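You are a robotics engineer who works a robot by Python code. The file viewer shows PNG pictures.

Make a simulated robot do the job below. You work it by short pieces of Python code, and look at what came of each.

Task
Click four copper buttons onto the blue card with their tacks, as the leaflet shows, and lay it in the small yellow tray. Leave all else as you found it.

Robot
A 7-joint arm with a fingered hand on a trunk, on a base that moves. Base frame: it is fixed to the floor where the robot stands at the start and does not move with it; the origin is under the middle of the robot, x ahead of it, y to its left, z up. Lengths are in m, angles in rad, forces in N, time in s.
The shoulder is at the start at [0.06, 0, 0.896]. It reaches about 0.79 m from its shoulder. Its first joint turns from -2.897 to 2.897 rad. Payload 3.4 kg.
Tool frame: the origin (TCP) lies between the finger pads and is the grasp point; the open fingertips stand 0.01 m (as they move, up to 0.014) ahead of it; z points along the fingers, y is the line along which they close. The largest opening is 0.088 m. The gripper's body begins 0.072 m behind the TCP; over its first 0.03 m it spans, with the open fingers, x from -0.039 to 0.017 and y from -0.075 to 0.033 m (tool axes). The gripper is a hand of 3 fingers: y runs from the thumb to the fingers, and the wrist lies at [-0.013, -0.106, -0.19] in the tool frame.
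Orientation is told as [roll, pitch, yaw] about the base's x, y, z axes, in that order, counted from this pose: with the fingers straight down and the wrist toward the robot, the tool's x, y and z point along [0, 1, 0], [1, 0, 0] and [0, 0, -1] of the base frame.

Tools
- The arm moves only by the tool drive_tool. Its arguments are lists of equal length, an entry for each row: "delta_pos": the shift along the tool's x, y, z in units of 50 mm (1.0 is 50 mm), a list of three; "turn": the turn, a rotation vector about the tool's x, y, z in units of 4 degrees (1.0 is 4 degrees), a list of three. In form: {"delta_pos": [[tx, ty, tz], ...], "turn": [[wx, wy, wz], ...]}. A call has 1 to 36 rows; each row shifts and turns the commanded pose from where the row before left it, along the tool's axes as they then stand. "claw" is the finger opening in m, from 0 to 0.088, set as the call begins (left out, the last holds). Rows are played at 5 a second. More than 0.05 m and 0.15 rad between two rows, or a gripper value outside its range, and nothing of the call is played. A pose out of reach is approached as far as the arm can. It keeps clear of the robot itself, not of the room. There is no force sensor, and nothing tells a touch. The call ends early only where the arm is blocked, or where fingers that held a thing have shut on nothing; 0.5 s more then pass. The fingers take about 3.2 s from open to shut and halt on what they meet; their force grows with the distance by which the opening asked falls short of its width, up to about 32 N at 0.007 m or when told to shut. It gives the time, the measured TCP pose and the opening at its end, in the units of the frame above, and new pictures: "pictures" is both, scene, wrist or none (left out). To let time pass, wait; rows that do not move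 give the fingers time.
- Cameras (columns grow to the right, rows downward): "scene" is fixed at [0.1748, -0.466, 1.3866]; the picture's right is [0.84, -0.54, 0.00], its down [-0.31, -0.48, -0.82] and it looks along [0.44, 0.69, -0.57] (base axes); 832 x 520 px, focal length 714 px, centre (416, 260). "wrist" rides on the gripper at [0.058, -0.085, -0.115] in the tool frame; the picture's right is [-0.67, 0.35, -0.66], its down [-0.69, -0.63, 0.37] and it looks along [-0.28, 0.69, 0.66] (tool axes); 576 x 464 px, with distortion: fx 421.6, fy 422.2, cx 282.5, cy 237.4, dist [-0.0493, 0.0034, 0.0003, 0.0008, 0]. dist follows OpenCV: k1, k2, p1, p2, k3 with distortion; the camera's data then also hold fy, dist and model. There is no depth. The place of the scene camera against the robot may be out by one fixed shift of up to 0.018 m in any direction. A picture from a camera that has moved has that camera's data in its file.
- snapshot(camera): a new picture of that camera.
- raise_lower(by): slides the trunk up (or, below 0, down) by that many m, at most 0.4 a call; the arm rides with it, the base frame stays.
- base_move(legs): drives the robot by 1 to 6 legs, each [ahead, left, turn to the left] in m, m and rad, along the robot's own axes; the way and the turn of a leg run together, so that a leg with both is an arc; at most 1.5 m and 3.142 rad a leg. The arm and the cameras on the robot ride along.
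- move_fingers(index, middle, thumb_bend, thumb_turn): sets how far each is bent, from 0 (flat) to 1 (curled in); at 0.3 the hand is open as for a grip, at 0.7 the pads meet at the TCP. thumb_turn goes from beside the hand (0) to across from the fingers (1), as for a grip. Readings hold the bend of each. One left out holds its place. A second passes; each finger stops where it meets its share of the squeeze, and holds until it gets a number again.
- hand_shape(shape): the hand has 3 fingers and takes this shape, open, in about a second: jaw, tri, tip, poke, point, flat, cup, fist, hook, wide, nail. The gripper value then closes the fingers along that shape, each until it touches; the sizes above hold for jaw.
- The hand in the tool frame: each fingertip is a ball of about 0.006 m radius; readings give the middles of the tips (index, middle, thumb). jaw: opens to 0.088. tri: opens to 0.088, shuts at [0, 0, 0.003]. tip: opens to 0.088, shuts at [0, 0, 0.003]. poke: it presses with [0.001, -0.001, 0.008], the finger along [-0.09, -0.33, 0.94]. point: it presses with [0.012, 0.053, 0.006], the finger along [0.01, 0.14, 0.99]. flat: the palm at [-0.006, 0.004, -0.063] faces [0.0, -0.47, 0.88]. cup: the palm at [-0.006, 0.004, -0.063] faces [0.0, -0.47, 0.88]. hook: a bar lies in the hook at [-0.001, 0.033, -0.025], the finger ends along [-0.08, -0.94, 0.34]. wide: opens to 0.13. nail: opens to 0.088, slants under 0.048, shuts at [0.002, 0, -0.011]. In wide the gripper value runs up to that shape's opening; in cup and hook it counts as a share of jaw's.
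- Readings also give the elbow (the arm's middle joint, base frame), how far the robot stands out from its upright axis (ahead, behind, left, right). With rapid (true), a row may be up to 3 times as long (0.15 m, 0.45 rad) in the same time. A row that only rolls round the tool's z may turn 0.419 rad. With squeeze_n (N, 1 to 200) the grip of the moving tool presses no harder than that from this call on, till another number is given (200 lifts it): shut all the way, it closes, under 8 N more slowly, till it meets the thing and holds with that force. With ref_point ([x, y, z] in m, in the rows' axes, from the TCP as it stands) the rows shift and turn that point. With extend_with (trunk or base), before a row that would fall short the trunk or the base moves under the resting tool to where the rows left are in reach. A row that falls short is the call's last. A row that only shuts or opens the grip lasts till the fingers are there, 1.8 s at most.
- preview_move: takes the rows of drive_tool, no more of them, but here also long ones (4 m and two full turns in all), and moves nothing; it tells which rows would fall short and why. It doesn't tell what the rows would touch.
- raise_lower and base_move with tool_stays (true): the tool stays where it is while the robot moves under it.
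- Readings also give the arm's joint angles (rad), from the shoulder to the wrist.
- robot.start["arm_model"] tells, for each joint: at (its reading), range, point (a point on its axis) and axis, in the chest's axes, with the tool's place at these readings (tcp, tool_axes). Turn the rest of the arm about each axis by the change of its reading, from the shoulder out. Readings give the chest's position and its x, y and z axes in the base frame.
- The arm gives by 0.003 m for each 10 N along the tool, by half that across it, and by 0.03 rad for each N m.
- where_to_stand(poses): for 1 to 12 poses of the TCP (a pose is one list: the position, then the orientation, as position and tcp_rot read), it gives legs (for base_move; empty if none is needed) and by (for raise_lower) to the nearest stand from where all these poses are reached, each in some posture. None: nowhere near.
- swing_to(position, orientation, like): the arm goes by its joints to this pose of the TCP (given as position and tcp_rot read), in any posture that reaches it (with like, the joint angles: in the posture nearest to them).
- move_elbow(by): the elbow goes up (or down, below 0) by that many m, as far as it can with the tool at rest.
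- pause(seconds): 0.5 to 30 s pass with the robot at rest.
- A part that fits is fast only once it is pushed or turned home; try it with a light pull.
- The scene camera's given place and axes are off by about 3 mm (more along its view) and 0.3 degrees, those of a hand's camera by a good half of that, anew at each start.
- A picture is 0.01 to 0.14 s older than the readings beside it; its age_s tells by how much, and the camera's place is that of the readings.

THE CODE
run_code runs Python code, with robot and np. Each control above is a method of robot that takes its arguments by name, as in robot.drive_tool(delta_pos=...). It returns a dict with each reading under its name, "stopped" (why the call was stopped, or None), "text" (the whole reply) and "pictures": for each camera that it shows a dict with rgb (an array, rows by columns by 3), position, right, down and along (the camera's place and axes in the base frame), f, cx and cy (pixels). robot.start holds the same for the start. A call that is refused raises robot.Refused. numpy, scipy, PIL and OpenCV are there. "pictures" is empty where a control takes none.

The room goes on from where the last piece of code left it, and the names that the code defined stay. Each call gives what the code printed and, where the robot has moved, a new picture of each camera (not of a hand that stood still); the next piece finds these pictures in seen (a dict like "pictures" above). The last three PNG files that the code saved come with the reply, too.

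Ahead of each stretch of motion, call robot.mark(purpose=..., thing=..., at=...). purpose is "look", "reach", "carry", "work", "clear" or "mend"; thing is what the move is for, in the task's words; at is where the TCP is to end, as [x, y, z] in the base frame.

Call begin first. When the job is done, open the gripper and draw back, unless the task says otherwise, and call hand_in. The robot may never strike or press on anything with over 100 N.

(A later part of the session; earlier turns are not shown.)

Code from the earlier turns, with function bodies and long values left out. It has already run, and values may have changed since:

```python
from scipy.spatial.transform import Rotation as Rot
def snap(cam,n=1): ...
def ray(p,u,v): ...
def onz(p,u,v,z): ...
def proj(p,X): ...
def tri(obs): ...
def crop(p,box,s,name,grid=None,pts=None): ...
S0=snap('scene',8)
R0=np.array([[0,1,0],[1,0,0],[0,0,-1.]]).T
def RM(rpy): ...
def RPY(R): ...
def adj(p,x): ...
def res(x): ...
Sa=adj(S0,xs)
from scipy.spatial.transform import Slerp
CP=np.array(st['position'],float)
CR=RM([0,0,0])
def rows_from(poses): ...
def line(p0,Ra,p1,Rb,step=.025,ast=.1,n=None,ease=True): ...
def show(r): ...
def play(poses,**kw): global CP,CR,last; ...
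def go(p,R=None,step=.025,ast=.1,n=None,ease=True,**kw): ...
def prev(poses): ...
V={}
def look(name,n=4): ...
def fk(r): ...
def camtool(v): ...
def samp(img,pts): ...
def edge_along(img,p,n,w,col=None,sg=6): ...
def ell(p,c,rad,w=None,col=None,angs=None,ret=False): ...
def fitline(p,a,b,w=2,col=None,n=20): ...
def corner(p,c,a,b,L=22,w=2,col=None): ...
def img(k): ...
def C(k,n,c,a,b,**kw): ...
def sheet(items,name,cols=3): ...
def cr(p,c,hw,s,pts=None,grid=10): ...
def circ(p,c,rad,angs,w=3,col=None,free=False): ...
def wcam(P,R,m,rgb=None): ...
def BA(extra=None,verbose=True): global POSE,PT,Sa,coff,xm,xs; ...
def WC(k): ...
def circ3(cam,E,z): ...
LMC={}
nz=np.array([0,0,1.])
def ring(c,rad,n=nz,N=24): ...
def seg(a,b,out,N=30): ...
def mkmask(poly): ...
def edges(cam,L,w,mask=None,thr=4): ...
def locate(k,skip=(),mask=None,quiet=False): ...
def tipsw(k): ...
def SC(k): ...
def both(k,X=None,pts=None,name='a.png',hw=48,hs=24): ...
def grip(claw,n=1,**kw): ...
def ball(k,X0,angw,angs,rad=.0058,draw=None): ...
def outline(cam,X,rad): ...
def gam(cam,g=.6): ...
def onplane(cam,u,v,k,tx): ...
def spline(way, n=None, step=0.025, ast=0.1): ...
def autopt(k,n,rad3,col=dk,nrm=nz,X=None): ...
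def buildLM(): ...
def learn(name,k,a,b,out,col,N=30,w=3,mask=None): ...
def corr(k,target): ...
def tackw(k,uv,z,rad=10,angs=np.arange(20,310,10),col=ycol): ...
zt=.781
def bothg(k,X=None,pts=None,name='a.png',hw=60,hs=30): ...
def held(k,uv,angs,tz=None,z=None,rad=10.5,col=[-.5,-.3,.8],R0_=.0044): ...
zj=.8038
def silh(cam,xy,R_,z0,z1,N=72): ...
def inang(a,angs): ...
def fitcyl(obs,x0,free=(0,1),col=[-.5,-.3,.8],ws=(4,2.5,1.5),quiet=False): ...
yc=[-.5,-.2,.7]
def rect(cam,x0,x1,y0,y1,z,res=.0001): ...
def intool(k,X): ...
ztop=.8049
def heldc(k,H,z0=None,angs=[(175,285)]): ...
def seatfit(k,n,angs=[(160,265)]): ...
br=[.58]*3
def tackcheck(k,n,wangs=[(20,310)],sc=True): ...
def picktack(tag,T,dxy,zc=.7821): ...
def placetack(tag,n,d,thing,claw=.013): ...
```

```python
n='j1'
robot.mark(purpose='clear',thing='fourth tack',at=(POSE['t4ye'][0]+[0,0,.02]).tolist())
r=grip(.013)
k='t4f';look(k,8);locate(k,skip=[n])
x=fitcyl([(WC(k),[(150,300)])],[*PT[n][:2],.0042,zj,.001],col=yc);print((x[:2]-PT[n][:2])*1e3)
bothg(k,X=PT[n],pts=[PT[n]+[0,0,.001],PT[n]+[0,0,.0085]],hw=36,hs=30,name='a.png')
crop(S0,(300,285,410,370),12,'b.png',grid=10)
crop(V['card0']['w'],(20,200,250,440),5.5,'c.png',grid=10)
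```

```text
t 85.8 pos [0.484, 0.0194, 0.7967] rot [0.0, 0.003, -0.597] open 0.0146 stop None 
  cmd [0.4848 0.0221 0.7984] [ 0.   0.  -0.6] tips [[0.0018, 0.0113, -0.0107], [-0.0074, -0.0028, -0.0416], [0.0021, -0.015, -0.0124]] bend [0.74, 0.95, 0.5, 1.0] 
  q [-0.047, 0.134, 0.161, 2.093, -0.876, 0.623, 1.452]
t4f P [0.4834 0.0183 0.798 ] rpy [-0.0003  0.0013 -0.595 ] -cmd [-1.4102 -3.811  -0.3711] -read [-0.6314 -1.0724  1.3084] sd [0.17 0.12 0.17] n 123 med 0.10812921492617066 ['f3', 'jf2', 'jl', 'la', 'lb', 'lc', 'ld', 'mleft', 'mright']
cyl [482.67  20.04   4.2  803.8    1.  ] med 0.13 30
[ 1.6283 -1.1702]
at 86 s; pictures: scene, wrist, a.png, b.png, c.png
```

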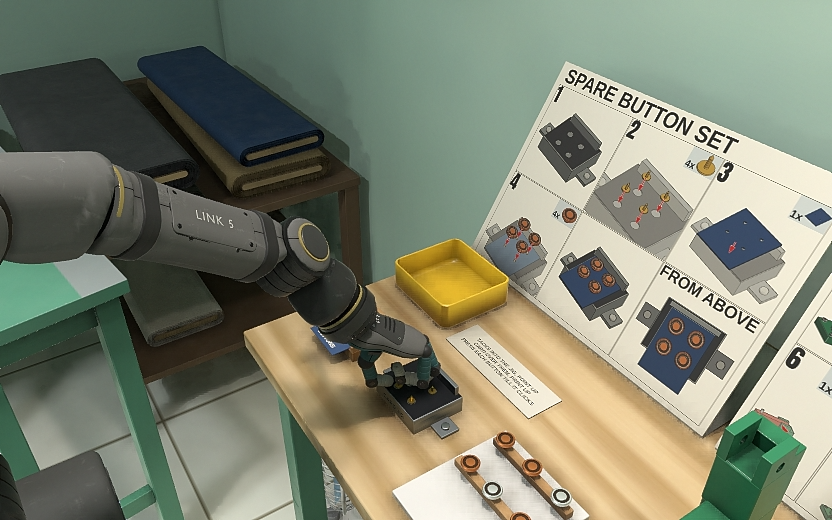

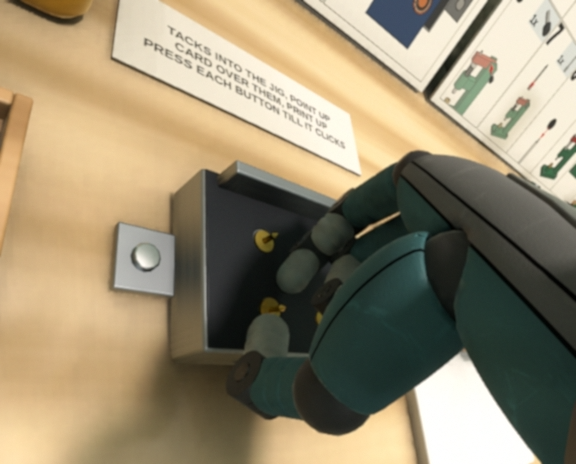

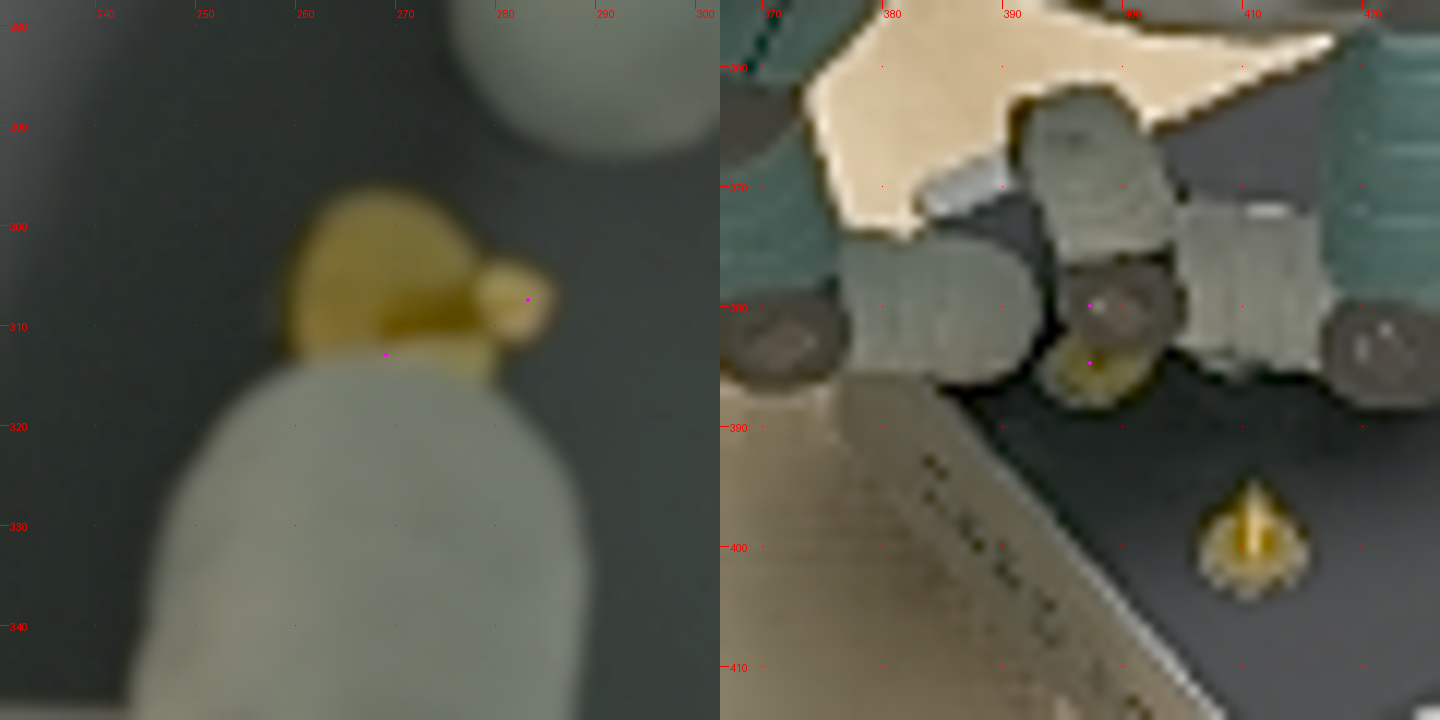

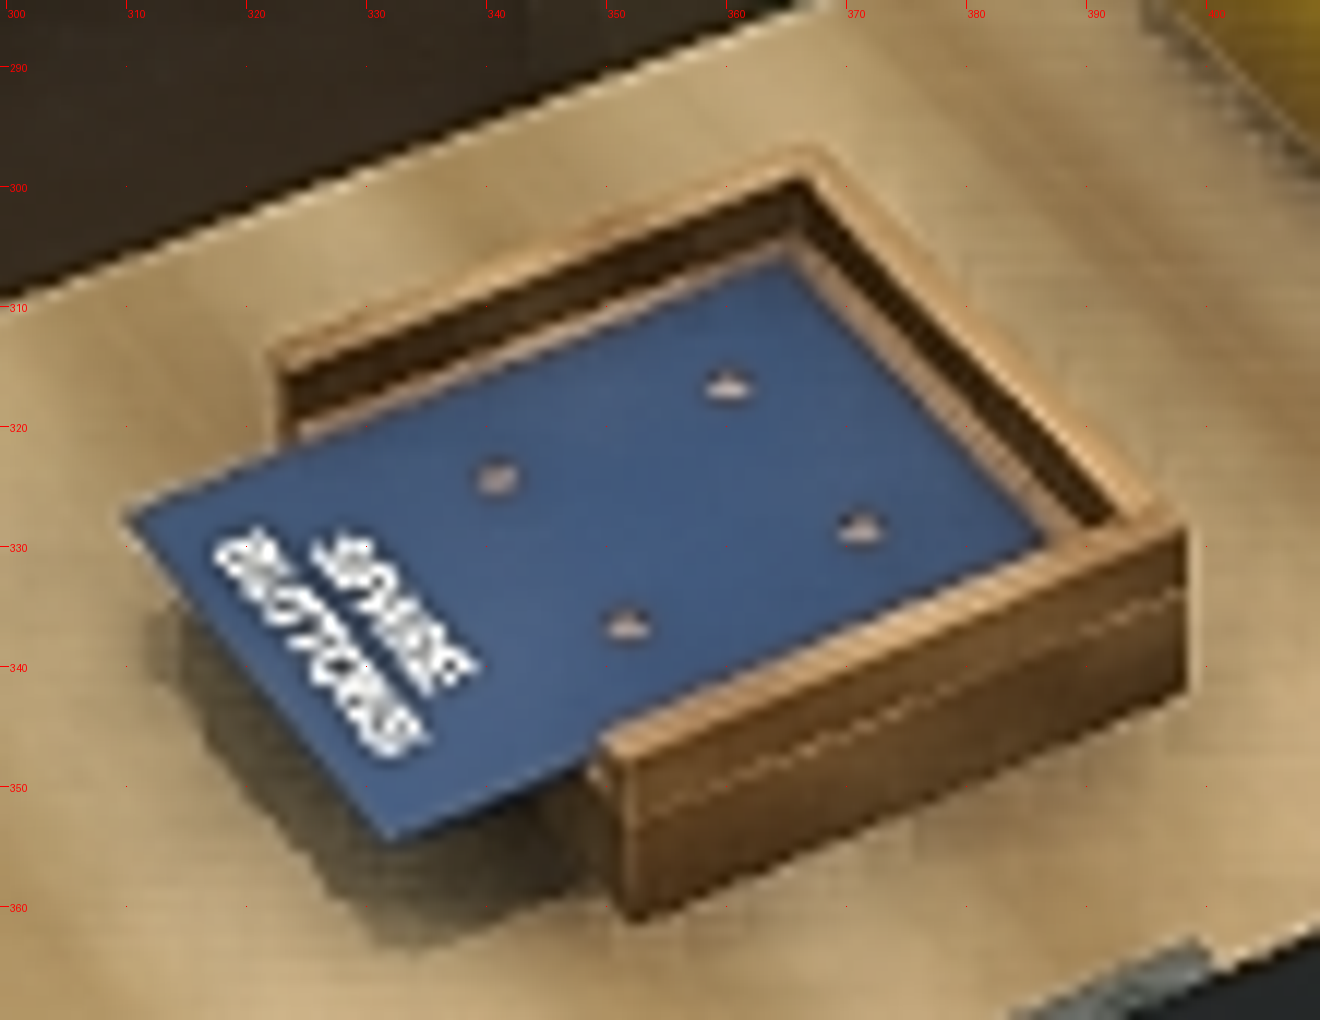

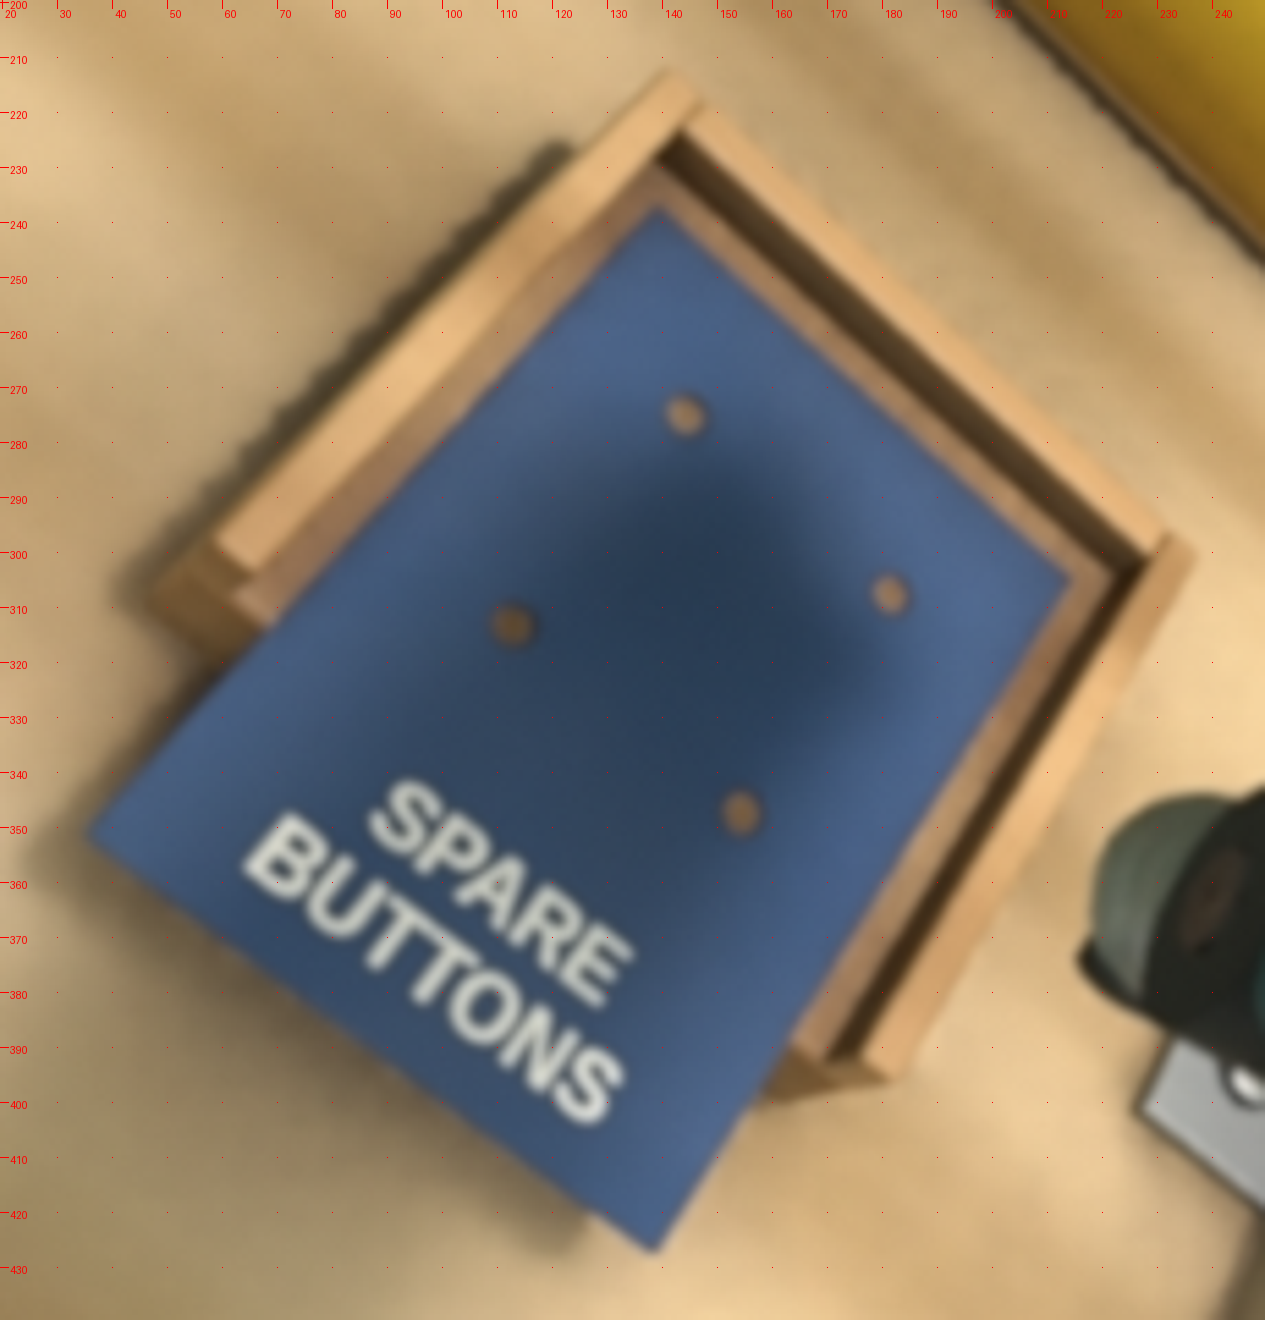

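```python
robot.mark(purpose='work',thing='fourth tack',at=(POSE['t4f'][0]+CR@[0,-.0068,0]).tolist())
r=go(CP+CR@[.0002,-.0068,-.0004],n=4)
k='t4g';look(k,8);locate(k,skip=[n])
x=fitcyl([(WC(k),[(130,270)])],[*PT[n][:2],.0042,zj,.001],col=yc);print((x[:2]-PT[n][:2])*1e3)
print(POSE['t4f'][1].T@(POSE[k][0]-POSE['t4f'][0]))
bothg(k,X=PT[n],pts=[PT[n]+[0,0,.001],PT[n]+[0,0,.0085]],hw=36,hs=30)
```

```text
t 86.9 pos [0.4784, 0.0218, 0.7987] rot [0.0, 0.001, -0.597] open 0.0132 stop None 
  cmd [0.4793 0.0261 0.7988] [ 0.   0.  -0.6] tips [[0.0011, 0.0122, -0.0104], [-0.0077, -0.0035, -0.0399], [0.0011, -0.0128, -0.0105]] bend [0.72, 0.93, 0.5, 1.0] 
  q [-0.056, 0.117, 0.166, 2.107, -0.873, 0.634, 1.463]
t4g P [0.4784 0.0226 0.8003] rpy [ 0.0004  0.0012 -0.5959] -cmd [-0.9108 -3.509   1.4899] -read [-0.0313  0.8342  1.5694] sd [0.13 0.09 0.12] n 130 med 0.14811476877838897 ['f3', 'jf2', 'jl', 'la', 'lb', 'lc', 'ld', 'mleft', 'mnear']
cyl [482.47  20.15   4.2  803.8    1.  ] med 0.16 28
[ 1.4256 -1.0586]
[ 0.0008 -0.0066 -0.0023]
at 87 s; pictures: scene, wrist, a.png
```

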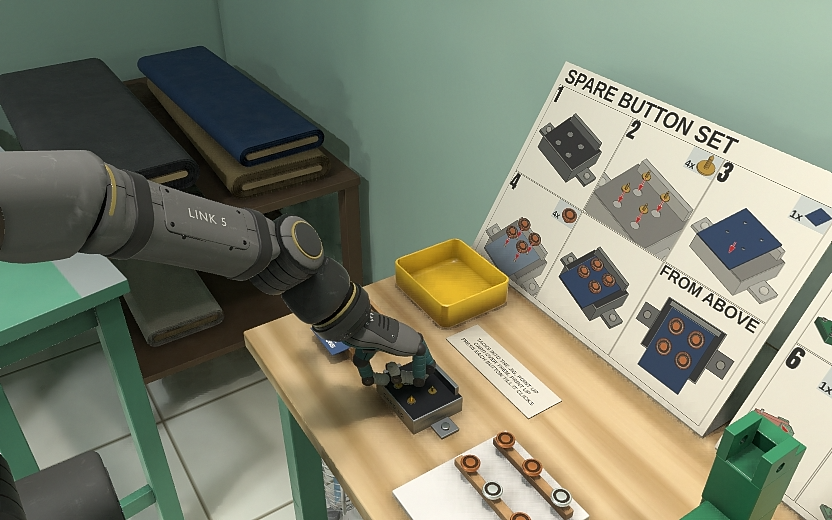

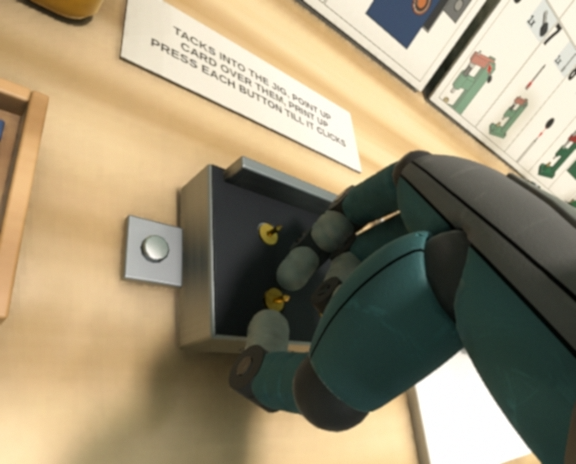

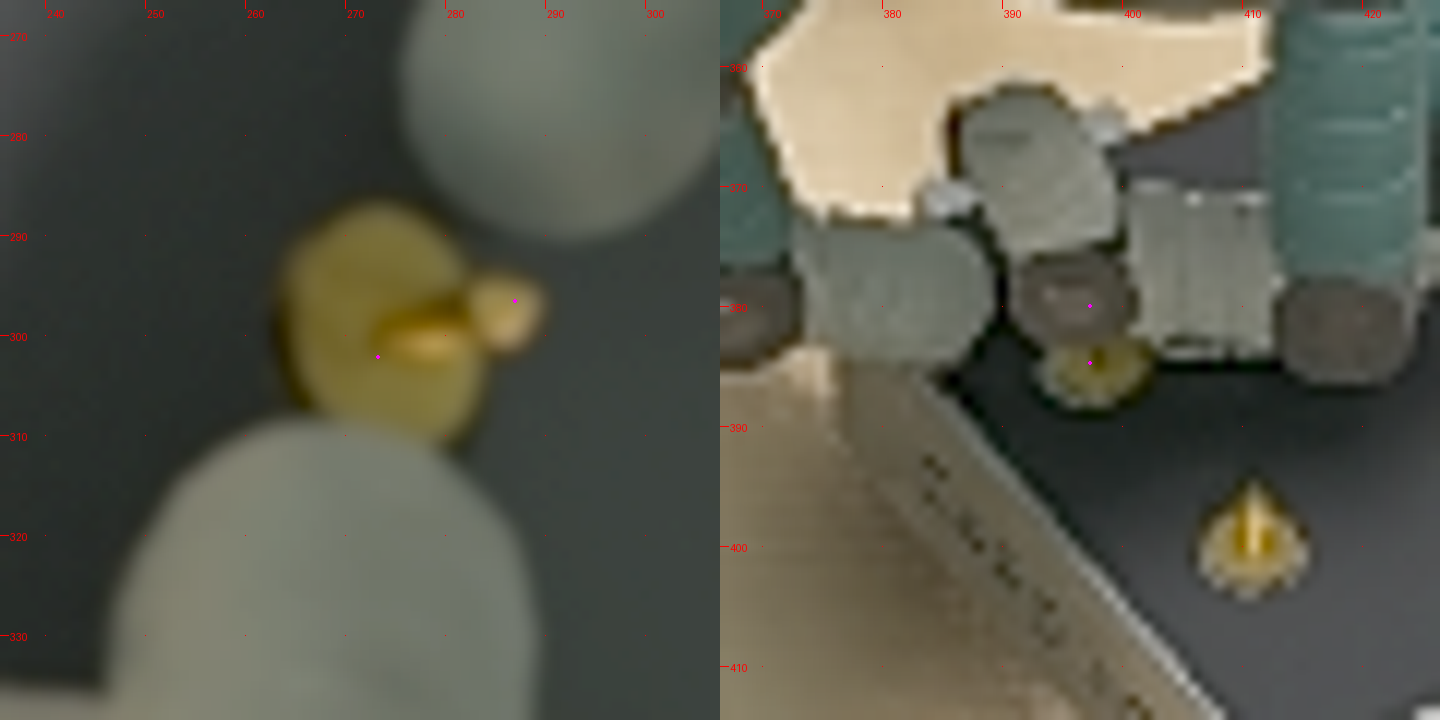

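```python
r=play([(CP+CR@[0,-.0003,.0012],CR),(CP+CR@[0,-.001,.0014],CR),(CP+CR@[0,-.0018,.0014],CR)])
k='t4h';look(k,8);locate(k,skip=[n])
x=fitcyl([(WC(k),[(130,270)])],[*PT[n][:2],.0042,zj,.001],col=yc);print((x[:2]-PT[n][:2])*1e3)
print(POSE['t4f'][1].T@(POSE[k][0]-POSE['t4f'][0]))
bothg(k,X=PT[n],pts=[PT[n]+[0,0,.001],PT[n]+[0,0,.0085]],hw=36,hs=30)
```

```text
t 87.9 pos [0.4766, 0.0231, 0.7978] rot [0.002, 0.001, -0.597] open 0.0138 stop None 
  cmd [0.4778 0.0272 0.7974] [ 0.   0.  -0.6] tips [[0.0022, 0.0126, -0.0112], [-0.0077, -0.0035, -0.0399], [0.0011, -0.0128, -0.0105]] bend [0.73, 0.93, 0.5, 1.0] 
  q [-0.059, 0.115, 0.166, 2.114, -0.88, 0.63, 1.473]
t4h P [0.4768 0.0234 0.7989] rpy [ 0.001   0.0008 -0.5967] -cmd [-1.0159 -3.786   1.5599] -read [0.1779 0.2736 1.1394] sd [0.13 0.08 0.11] n 128 med 0.11403128451368544 ['f3', 'jf2', 'jl', 'la', 'lb', 'lc', 'ld', 'mleft', 'mnear']
cyl [481.25  20.85   4.2  803.8    1.  ] med 0.12 28
[ 0.2034 -0.3614]
[ 0.0005 -0.0083 -0.0009]
at 88 s; pictures: scene, wrist, a.png
```

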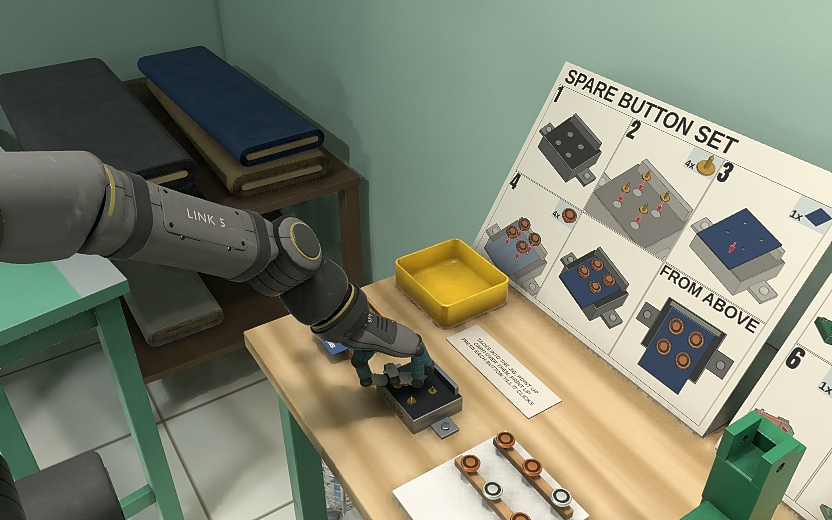

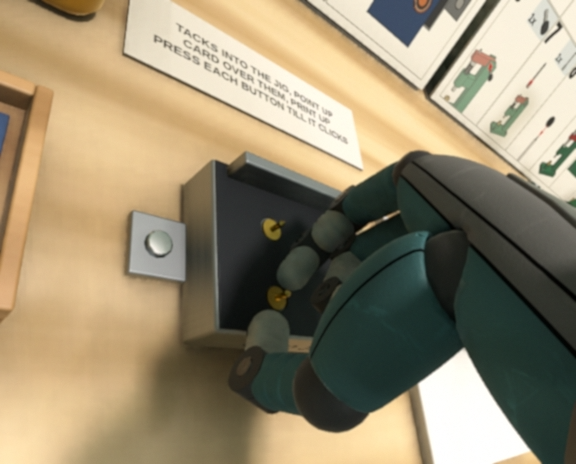

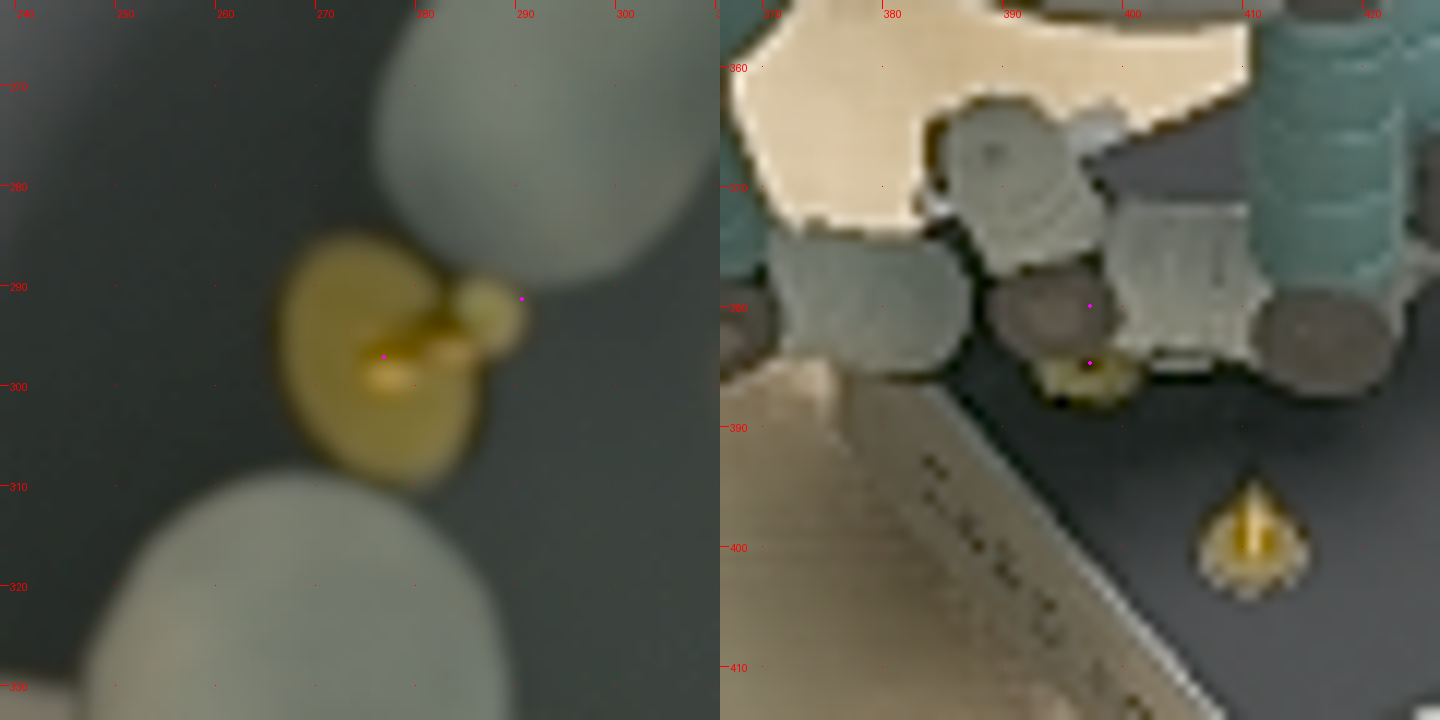

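```python
LMC.pop('j1')
c0=WC('card0')
print('holder',tri([(Sa,351.7,348),(c0,183,396.5)]),tri([(Sa,352,361.7),(c0,155,401)]),tri([(Sa,321.7,314),(c0,58,297.5)]),tri([(Sa,324,321),(c0,62,308)]))
print('table edge',onz(Sa,244,331,zt),onz(Sa,345,490,zt))
def RU(al,yaw=0):
    return Rot.from_euler('z',yaw).as_matrix()@np.array([[0,-1,0],[-np.sin(al),0,-np.cos(al)],[np.cos(al),0,-np.sin(al)]]).T
AL=np.radians(28)
ax=np.array([np.cos(AL),0,-1-np.sin(AL)]);ax/=np.linalg.norm(ax)
def rollR(t,y0=0,y1=0): return Rot.from_euler('z',y0+(y1-y0)*t).as_matrix()@Rot.from_rotvec(-ax*np.pi*t).as_matrix()@R0
print(np.abs(rollR(1)-RU(AL)).max())
for y1 in(0,-.3):
    pa=CP+[0,0,.04];pb=np.array([.43,.145,.83])
    ps=[(pa,CR)]+[(pa+(pb-pa)*t,rollR(t,-.6,y1)) for t in np.linspace(0,1,9)[1:]]+[(np.array(p),RU(AL,y1)) for p in[(.43,.145,.798),(.452,.145,.798),(.452,.145,.825),(.452,.01,.825),(.452,.01,.803),(.43,.01,.803)]]
    prev(ps)
```

```text
holder (array([0.4675, 0.1031, 0.8049]), [6.72399565880547e-05, 6.723995658805613e-05]) (array([0.467 , 0.1057, 0.7801]), [0.0011067114756709443, 0.0011067114756708857]) (array([0.4672, 0.1807, 0.8044]), [0.0002557854443605097, 0.0002557854443604782]) (array([0.4675, 0.1759, 0.7962]), [0.00043816121090966257, 0.0004381612109097189])
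table edge [0.3792 0.2305 0.781 ] [ 0.3715 -0.055   0.781 ]
4.85631468391974e-16
every row is in reach
fingertips at the last pose, as now bent (base frame): [[0.413, 0.004, 0.797], [0.395, 0.014, 0.824], [0.425, 0.004, 0.82]]
every row is in reach
fingertips at the last pose, as now bent (base frame): [[0.413, 0.009, 0.796], [0.399, 0.023, 0.824], [0.425, 0.005, 0.819]]
at 88 s; pictures: scene, wrist
```

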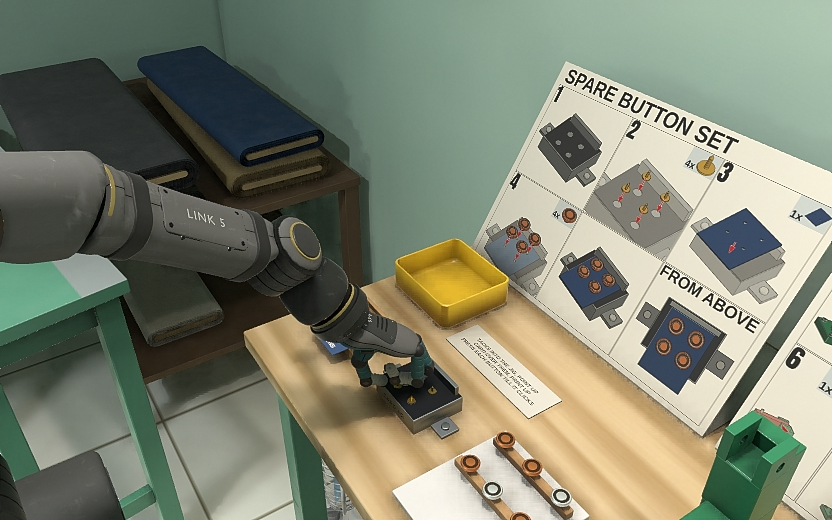

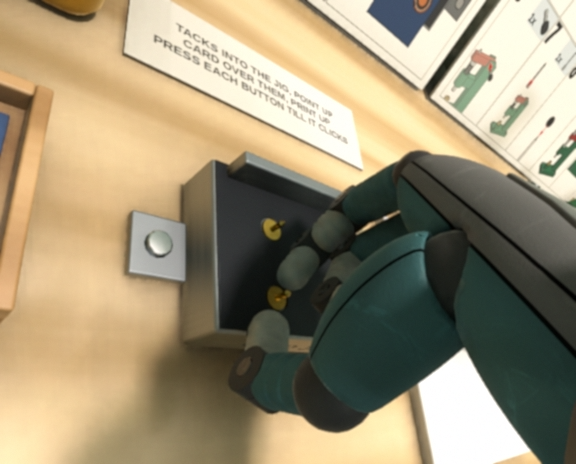

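```python
robot.mark(purpose='reach',thing='blue card',at=[.452,.142,.80])
pa=CP+CR@[0,.003,-.022];pb=np.array([.425,.145,.85])
way=[(CP+CR@[0,.002,-.004],CR,1.2),(pa,CR,1.5)]
for t in np.linspace(0,1,9)[1:]:
    p=pa+(pb-pa)*t;p[2]=pa[2]+(pb[2]-pa[2])*min(1,t*3)
    way.append((p,rollR(t,-.6,0)))
def spline2(way,step=.025,ast=.11):
    from scipy.interpolate import PchipInterpolator
    Ps=np.array([CP]+[w[0] for w in way],float);Rs=Rot.from_matrix([CR]+[w[1] for w in way])
    d=[max(np.linalg.norm(Ps[i+1]-Ps[i])/step,(Rs[i].inv()*Rs[i+1]).magnitude()/ast,way[i][2] if len(way[i])>2 else .5) for i in range(len(way))]
    T=np.r_[0,np.cumsum(d)];f=PchipInterpolator(T,Ps);sl=Slerp(T,Rs);n=int(np.ceil(T[-1]))
    t=np.arange(1,n+1)/n;t=np.clip(.75*t+.25*(3*t*t-2*t**3),0,1)*T[-1]
    return [(f(a),sl(a).as_matrix()) for a in t]
ps=spline2(way,ast=.125);print(len(ps));prev(ps)
r=play(ps,claw=.06,squeeze_n=200);print(r['text'])
k='c1';look(k)
```

```text
33
every row is in reach
fingertips at the last pose, as now bent (base frame): [[0.408, 0.139, 0.843], [0.39, 0.149, 0.871], [0.42, 0.139, 0.866]]
t 95.1 pos [0.4236, 0.1403, 0.8503] rot [0.0, 1.08, -3.141] open 0.0594 stop None 
  cmd [0.425 0.145 0.85 ] [-0.      1.0821  3.1416] tips [[-0.0001, 0.036, -0.0038], [-0.0077, -0.0035, -0.0399], [0.0007, -0.0355, -0.0048]] bend [0.45, 0.93, 0.38, 1.0] 
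  q [-0.279, -0.12, 0.262, 2.211, -0.297, 0.693, -2.4]
time_s: 95.1
position: [0.4236, 0.1403, 0.8503]
tcp_rot: [0.0, 1.08, -3.141]
opening: 0.0594
shape: nail
bend: [0.45, 0.93, 0.38, 1.0]
fingertips: [[-0.0001, 0.036, -0.0038], [-0.0077, -0.0035, -0.0399], [0.0007, -0.0355, -0.0048]]
joint angles: [-0.279, -0.12, 0.262, 2.211, -0.297, 0.693, -2.4]
elbow: [0.061, 0.009, 1.158]
joints allow a turn about the tool's z of: [0.873, -2.618]
trunk travel left (down, up): [-0.369, 0.221]
robot x, y, heading: [0.0022, -0.0025, 0.001]
stands out: [0.445, 0.245, 0.24, 0.236]
chest position: [-0.0006, 0.0, 0.8951]
chest axes: [[1.0, 0.0, 0.0006], [0.0, 1.0, -0.0007], [-0.0006, 0.0007, 1.0]]
at 95 s; pictures: scene, wrist
```

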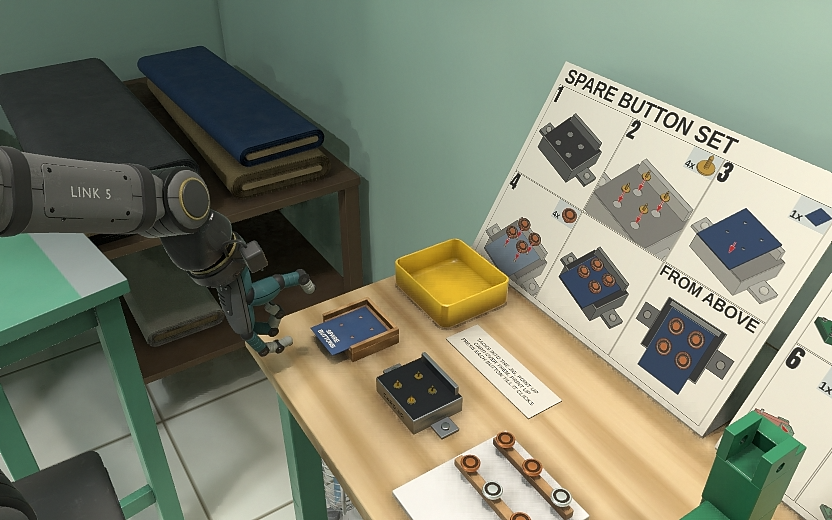

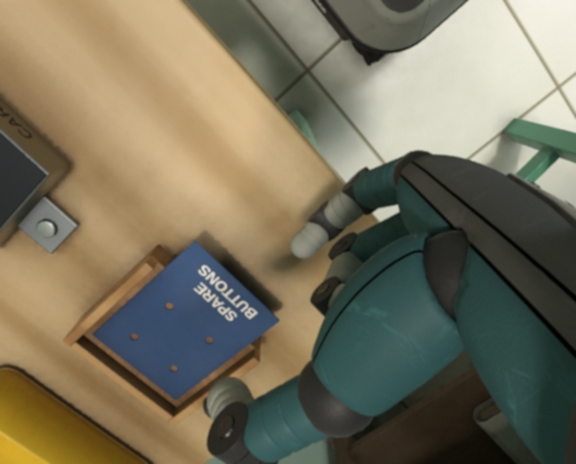

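```python
for n in('j1','j2','j3','j4'): tackcheck('c1',n,None)
last=robot.hand_shape(shape='jaw');show(last)
last=robot.move_fingers(index=.58,middle=.58,thumb_bend=.76);show(last)
k='c2';look(k,6)
hcol=[-.9,-.4,0]
LMH={}
for n in('h1','h2','h3','h4'): LMH[n]=(*ring(PT[n],.0017,nz,12),hcol)
zc=.7979;oc=[.8,.55,0]
cc={n:np.r_[PT[n][:2],zc] for n in('c1','c2','c3','c4')}
LMH['ca']=(*seg(cc['c1'],cc['c4'],[-1,0,0]),oc);LMH['cb']=(*seg(cc['c2'],cc['c3'],[1,0,0]),oc);LMH['cc']=(*seg(cc['c1'],cc['c2'],[0,1,0]),oc)
LMC.update(LMH)
HM2=mkmask([(576,195),(520,168),(500,165),(415,145),(360,165),(300,215),(252,280),(235,310),(200,400),(200,464),(290,464),(370,430),(460,347),(545,464),(576,464)])
locate(k,mask=HM2);print(tipsw(k))
sheet([cr(gam(SC(k)),(275,305),55,7,pts=proj(Sa,tipsw(k))),cr(gam(WC(k)),(300,290),110,3.5,pts=proj(WC(k),tipsw(k)))],'a.png')
crop(SC(k),(385,360,445,415),14,'b.png',pts=proj(Sa,[PT[n]+[0,0,.0085] for n in('j1','j2','j3','j4')]))
```

```text
j1 scene [0.23 0.41]
j2 scene [0.03 0.01]
j3 scene [-0.04  0.2 ]
j4 scene [0.37 0.42]
t 96.0 pos [0.4236, 0.1404, 0.8502] rot [-0.001, 1.077, -3.14] open 0.0804 stop None 
  cmd [0.425 0.145 0.85 ] [-0.      1.0821  3.1416] tips [[0.0051, 0.0478, 0.0033], [-0.009, 0.0455, 0.0039], [0.0014, -0.0493, 0.001]] bend [0.32, 0.35, 0.29, 0.97] 
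  q [-0.279, -0.12, 0.262, 2.211, -0.297, 0.695, -2.402]
t 97.8 pos [0.4232, 0.1403, 0.8486] rot [-0.001, 1.077, -3.14] open 0.0154 stop None 
  cmd [0.425 0.145 0.85 ] [-0.      1.0821  3.1416] tips [[0.0048, 0.0322, 0.0052], [-0.009, 0.0207, 0.0039], [0.0066, 0.0013, -0.0015]] bend [0.42, 0.56, 0.78, 0.99] 
  q [-0.279, -0.122, 0.258, 2.21, -0.293, 0.695, -2.409]
c2 P [0.4248 0.1391 0.8501] rpy [-0.0008  1.0768 -3.1409] -cmd [-0.1897 -5.8803  0.061 ] -read [ 1.6103 -1.1803  1.461 ] sd [0.14 0.18 0.21] n 117 med 0.062224006249770356 ['ca', 'cb', 'cc', 'h1', 'h2', 'h3', 'h4', 'jf2', 'jl']
[[0.4141 0.1343 0.8192]
 [0.4184 0.1481 0.83  ]
 [0.4229 0.1325 0.8496]]
at 98 s; pictures: scene, wrist, a.png, b.png
```

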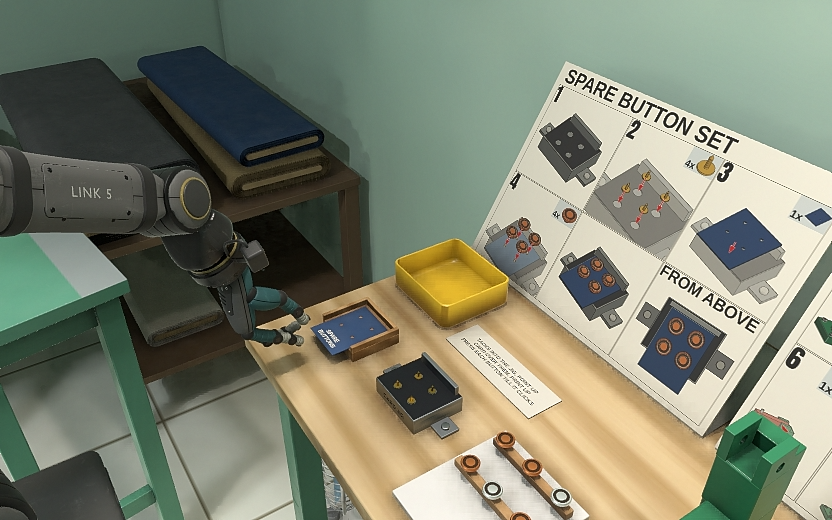

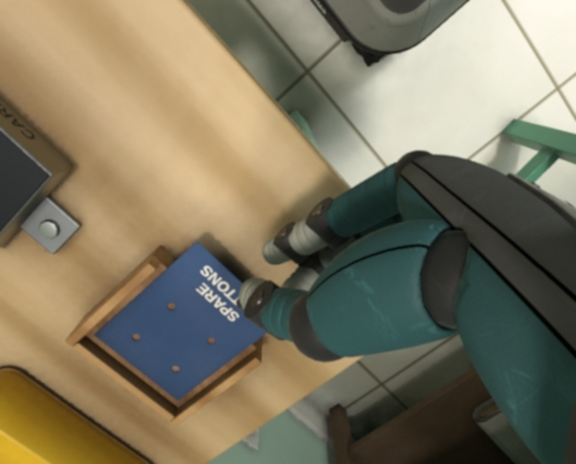

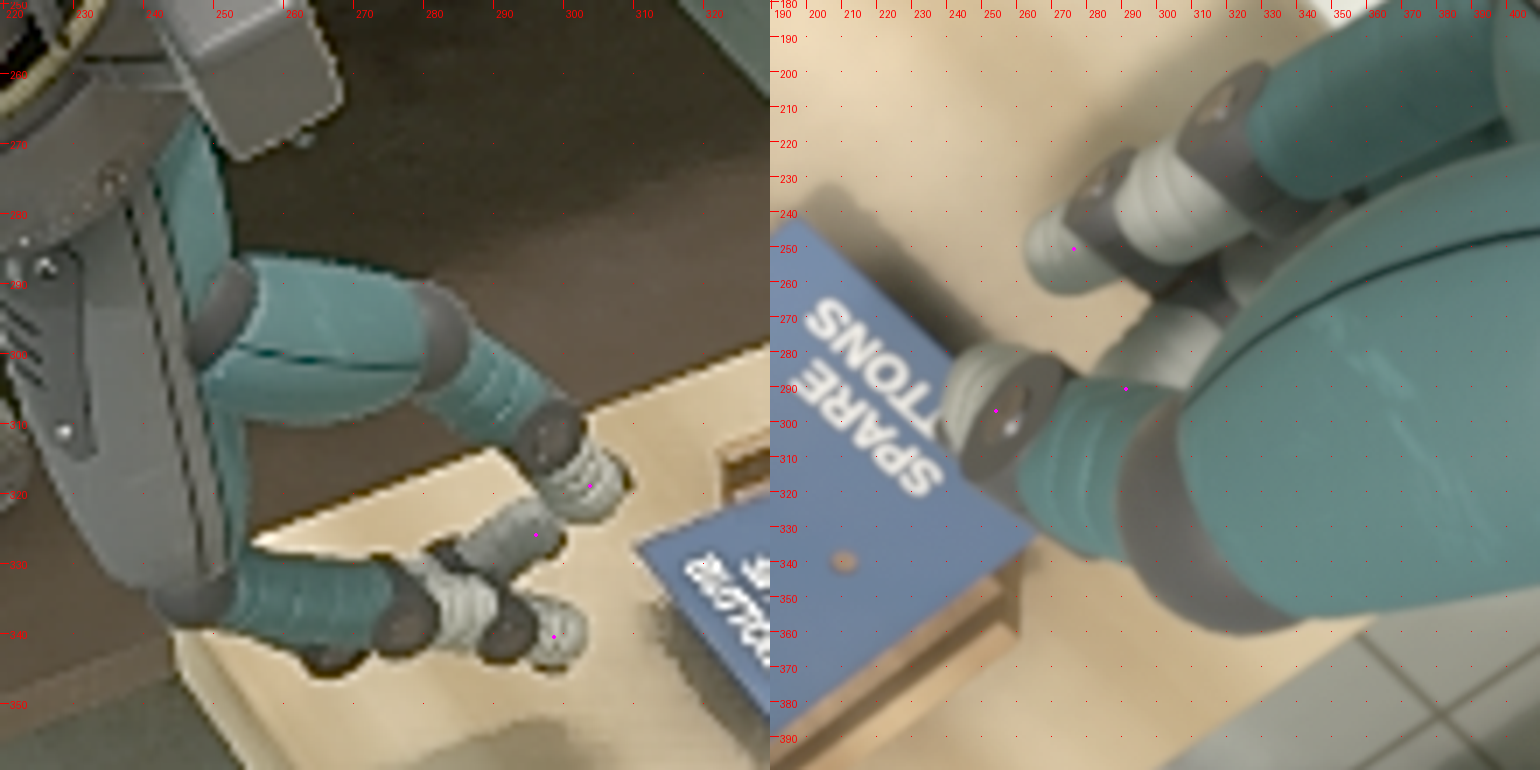

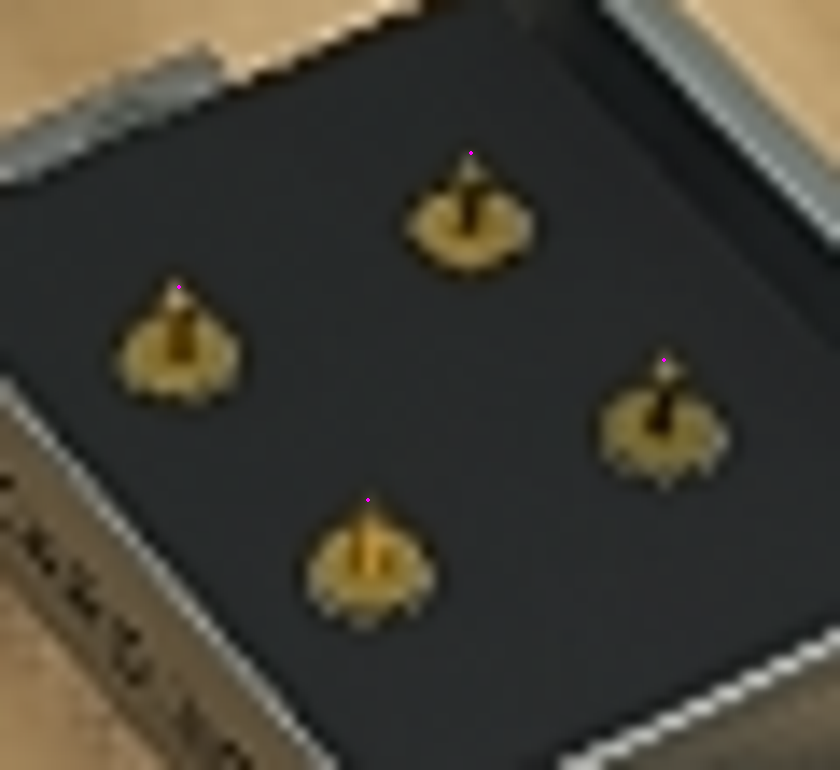

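```python
k='c2';P,R=POSE[k]
def ow(u,v,x,cam=None):
    t=onplane(Sa if cam is None else cam,u,v,k,x);return t.round(1),((R@t)).round(1)
print('idx tip',ow(298.3,339.7,.005),'\nDIP',ow(291.8,339.7,.012),'\nPIP',ow(276.7,339,.015),'\nMCP',ow(247,334.5,.012))
print('mid tip',ow(295.5,325.5,-.009),'\nPIP bottom',ow(267,346,-.008),'\nDIP top',ow(283,326.5,-.012))
T=tipsw(k);ball(k,T[0],(60,230),(-70,100));ball(k,T[2],(165,285),(0,150))
print(last['text'])
```

```text
idx tip (array([ 5. , 30.9,  4.1]), array([-11. ,  -5. , -29.2])) 
DIP (array([ 12. ,  26.9, -10. ]), array([-21.6, -12. , -19. ])) 
PIP (array([ 15. ,  25. , -32.4]), array([-40.4, -15.1,  -6.7])) 
MCP (array([ 12. ,  22.9, -69.6]), array([-72.1, -12.1,  12.8]))
mid tip (array([-9. , 20.1,  2.9]), array([ -7. ,   9. , -19.1])) 
PIP bottom (array([ -8. ,  49.8, -24.8]), array([-45.4,   7.9, -32.1])) 
DIP top (array([-12. ,  24.4, -11.2]), array([-21.4,  12. , -16.1]))
c2 ball [0.414  0.1335 0.8205 0.0059] tool [ 5.61   31.1019  4.4874] med 0.38691730517823736
c2 ball [0.4225 0.1338 0.8489 0.0065] tool [ 5.3497  2.1425 -1.4755] med 0.3285760828096437
time_s: 97.8
position: [0.4232, 0.1403, 0.8486]
tcp_rot: [-0.001, 1.077, -3.14]
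opening: 0.0154
shape: fingers
bend: [0.42, 0.56, 0.78, 0.99]
fingertips: [[0.0048, 0.0322, 0.0052], [-0.009, 0.0207, 0.0039], [0.0066, 0.0013, -0.0015]]
joint angles: [-0.279, -0.122, 0.258, 2.21, -0.293, 0.695, -2.409]
elbow: [0.061, 0.009, 1.158]
trunk travel left (down, up): [-0.369, 0.221]
robot x, y, heading: [0.0022, -0.0025, 0.001]
stands out: [0.432, 0.245, 0.24, 0.236]
chest position: [-0.0006, -0.0001, 0.8951]
chest axes: [[1.0, 0.0, 0.0006], [0.0, 1.0, -0.0007], [-0.0006, 0.0007, 1.0]]
at 98 s; pictures: none, as the robot has not moved
```

```python
def t2(k,uw,us):
    X,e=tri([(WC(k),*uw),(Sa,*us)]);P,R=POSE[k];return intool(k,X).round(1),((X-P)*1e3).round(1),round(e[0]*1e3,2)
print('DIP',t2(k,(284.5,233),(292,339.7)),'PIP',t2(k,(318.5,210.5),(277,339.5)))
# middle finger's PIP from the tri pose, seen by the scene camera in two hand poses
for x in(-.018,-.02,-.022): print(x,onplane(Sa,479,406,'t1k',x),onplane(Sa,466,430,'t1k',x+.004))
for x in(-.008,-.012,-.016,-.02): print(x,ow(267,346,x))
sheet([cr(gam(SC('t1k')),(455,415),40,9.5),cr(gam(SC('c2')),(272,328),40,9.5)],'a.png')
```

```text
DIP (array([12. , 27. , -9.9]), array([-21.5, -12. , -19.1]), 0.14) PIP (array([ 13.2,  26.7, -30.1]), array([-39.1, -13.2,  -9.3]), 0.36)
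-0.018 [-18.      25.7537 -38.3713] [-14.      12.8137  -9.1694]
-0.02 [-20.      23.485  -41.5229] [-16.      10.6468 -12.4546]
-0.022 [-22.      21.2163 -44.6745] [-18.       8.48   -15.7397]
-0.008 (array([ -8. ,  49.8, -24.8]), array([-45.4,   7.9, -32.1]))
-0.012 (array([-12. ,  52.4, -21.9]), array([-44.1,  12. , -35.7]))
-0.016 (array([-16. ,  55. , -19.1]), array([-42.9,  16. , -39.4]))
-0.02 (array([-20. ,  57.6, -16.2]), array([-41.6,  20. , -43. ]))
at 98 s; pictures: a.png
```

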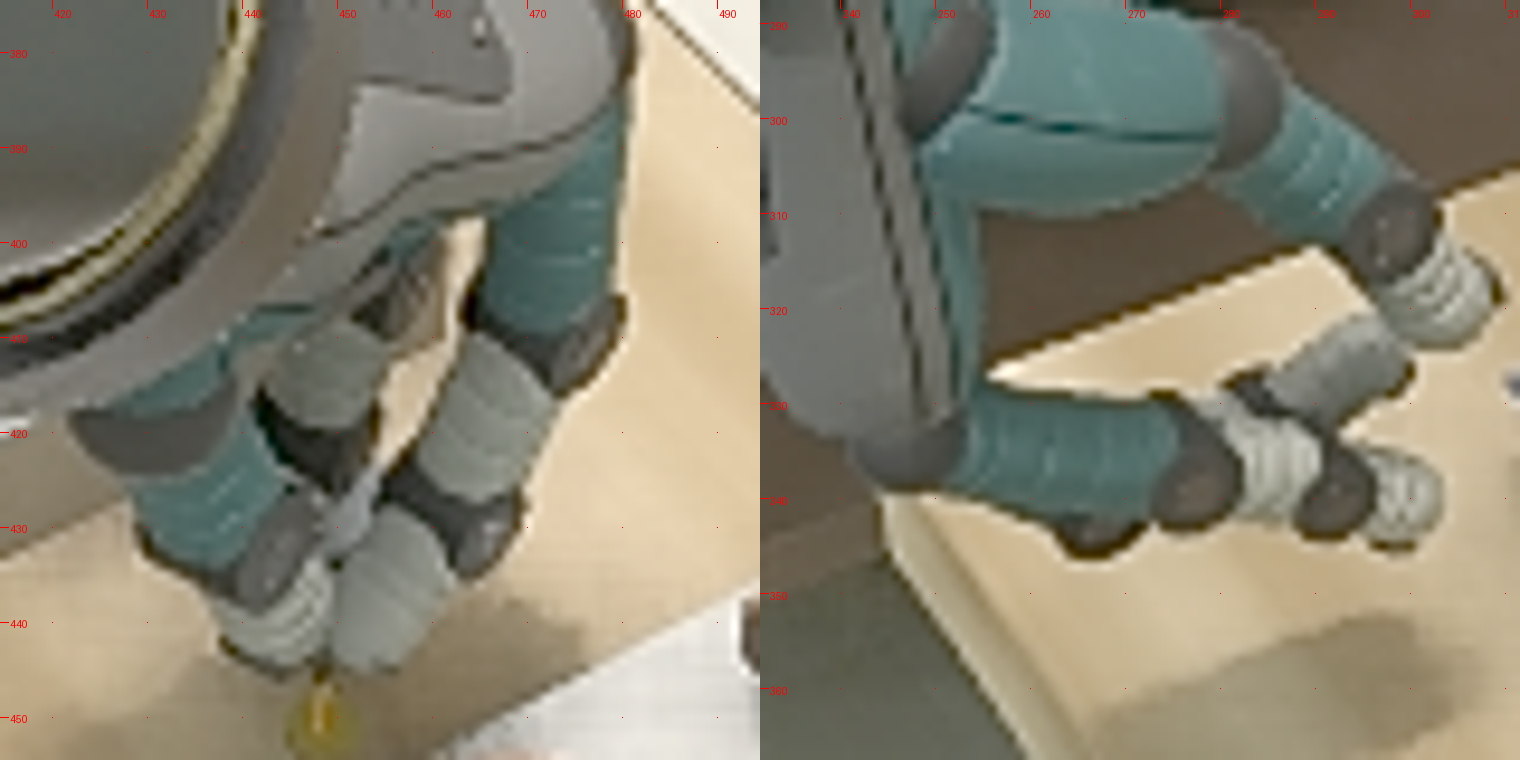

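```python
last=robot.move_fingers(index=.61,middle=1.0);show(last)
k='c3';look(k,6);locate(k,mask=HM2);print(tipsw(k))
sheet([cr(gam(SC(k)),(275,315),45,8.5,pts=proj(Sa,tipsw(k))),cr(gam(WC(k)),(300,280),90,4.25,pts=proj(WC(k),tipsw(k)))],'a.png')
```

```text
t 99.2 pos [0.4233, 0.1402, 0.8487] rot [-0.001, 1.077, -3.14] open 0.0001 stop None 
  cmd [0.425 0.145 0.85 ] [-0.      1.0821  3.1416] tips [[0.0056, 0.016, 0.0041], [-0.0082, -0.0168, -0.0322], [0.0068, 0.0027, -0.0013]] bend [0.6, 0.9, 0.75, 0.99] 
  q [-0.279, -0.122, 0.258, 2.21, -0.293, 0.695, -2.409]
c3 P [0.4249 0.139  0.8502] rpy [-0.0011  1.0768 -3.1411] -cmd [-0.0837 -6.0183  0.1779] -read [ 1.6163 -1.2183  1.4779] sd [0.14 0.17 0.21] n 117 med 0.05248073778446841 ['ca', 'cb', 'cc', 'h1', 'h2', 'h3', 'h4', 'jf2', 'jl']
[[0.4209 0.1334 0.8341]
 [0.4045 0.1471 0.8802]
 [0.4225 0.1322 0.8484]]
at 99 s; pictures: scene, wrist, a.png
```

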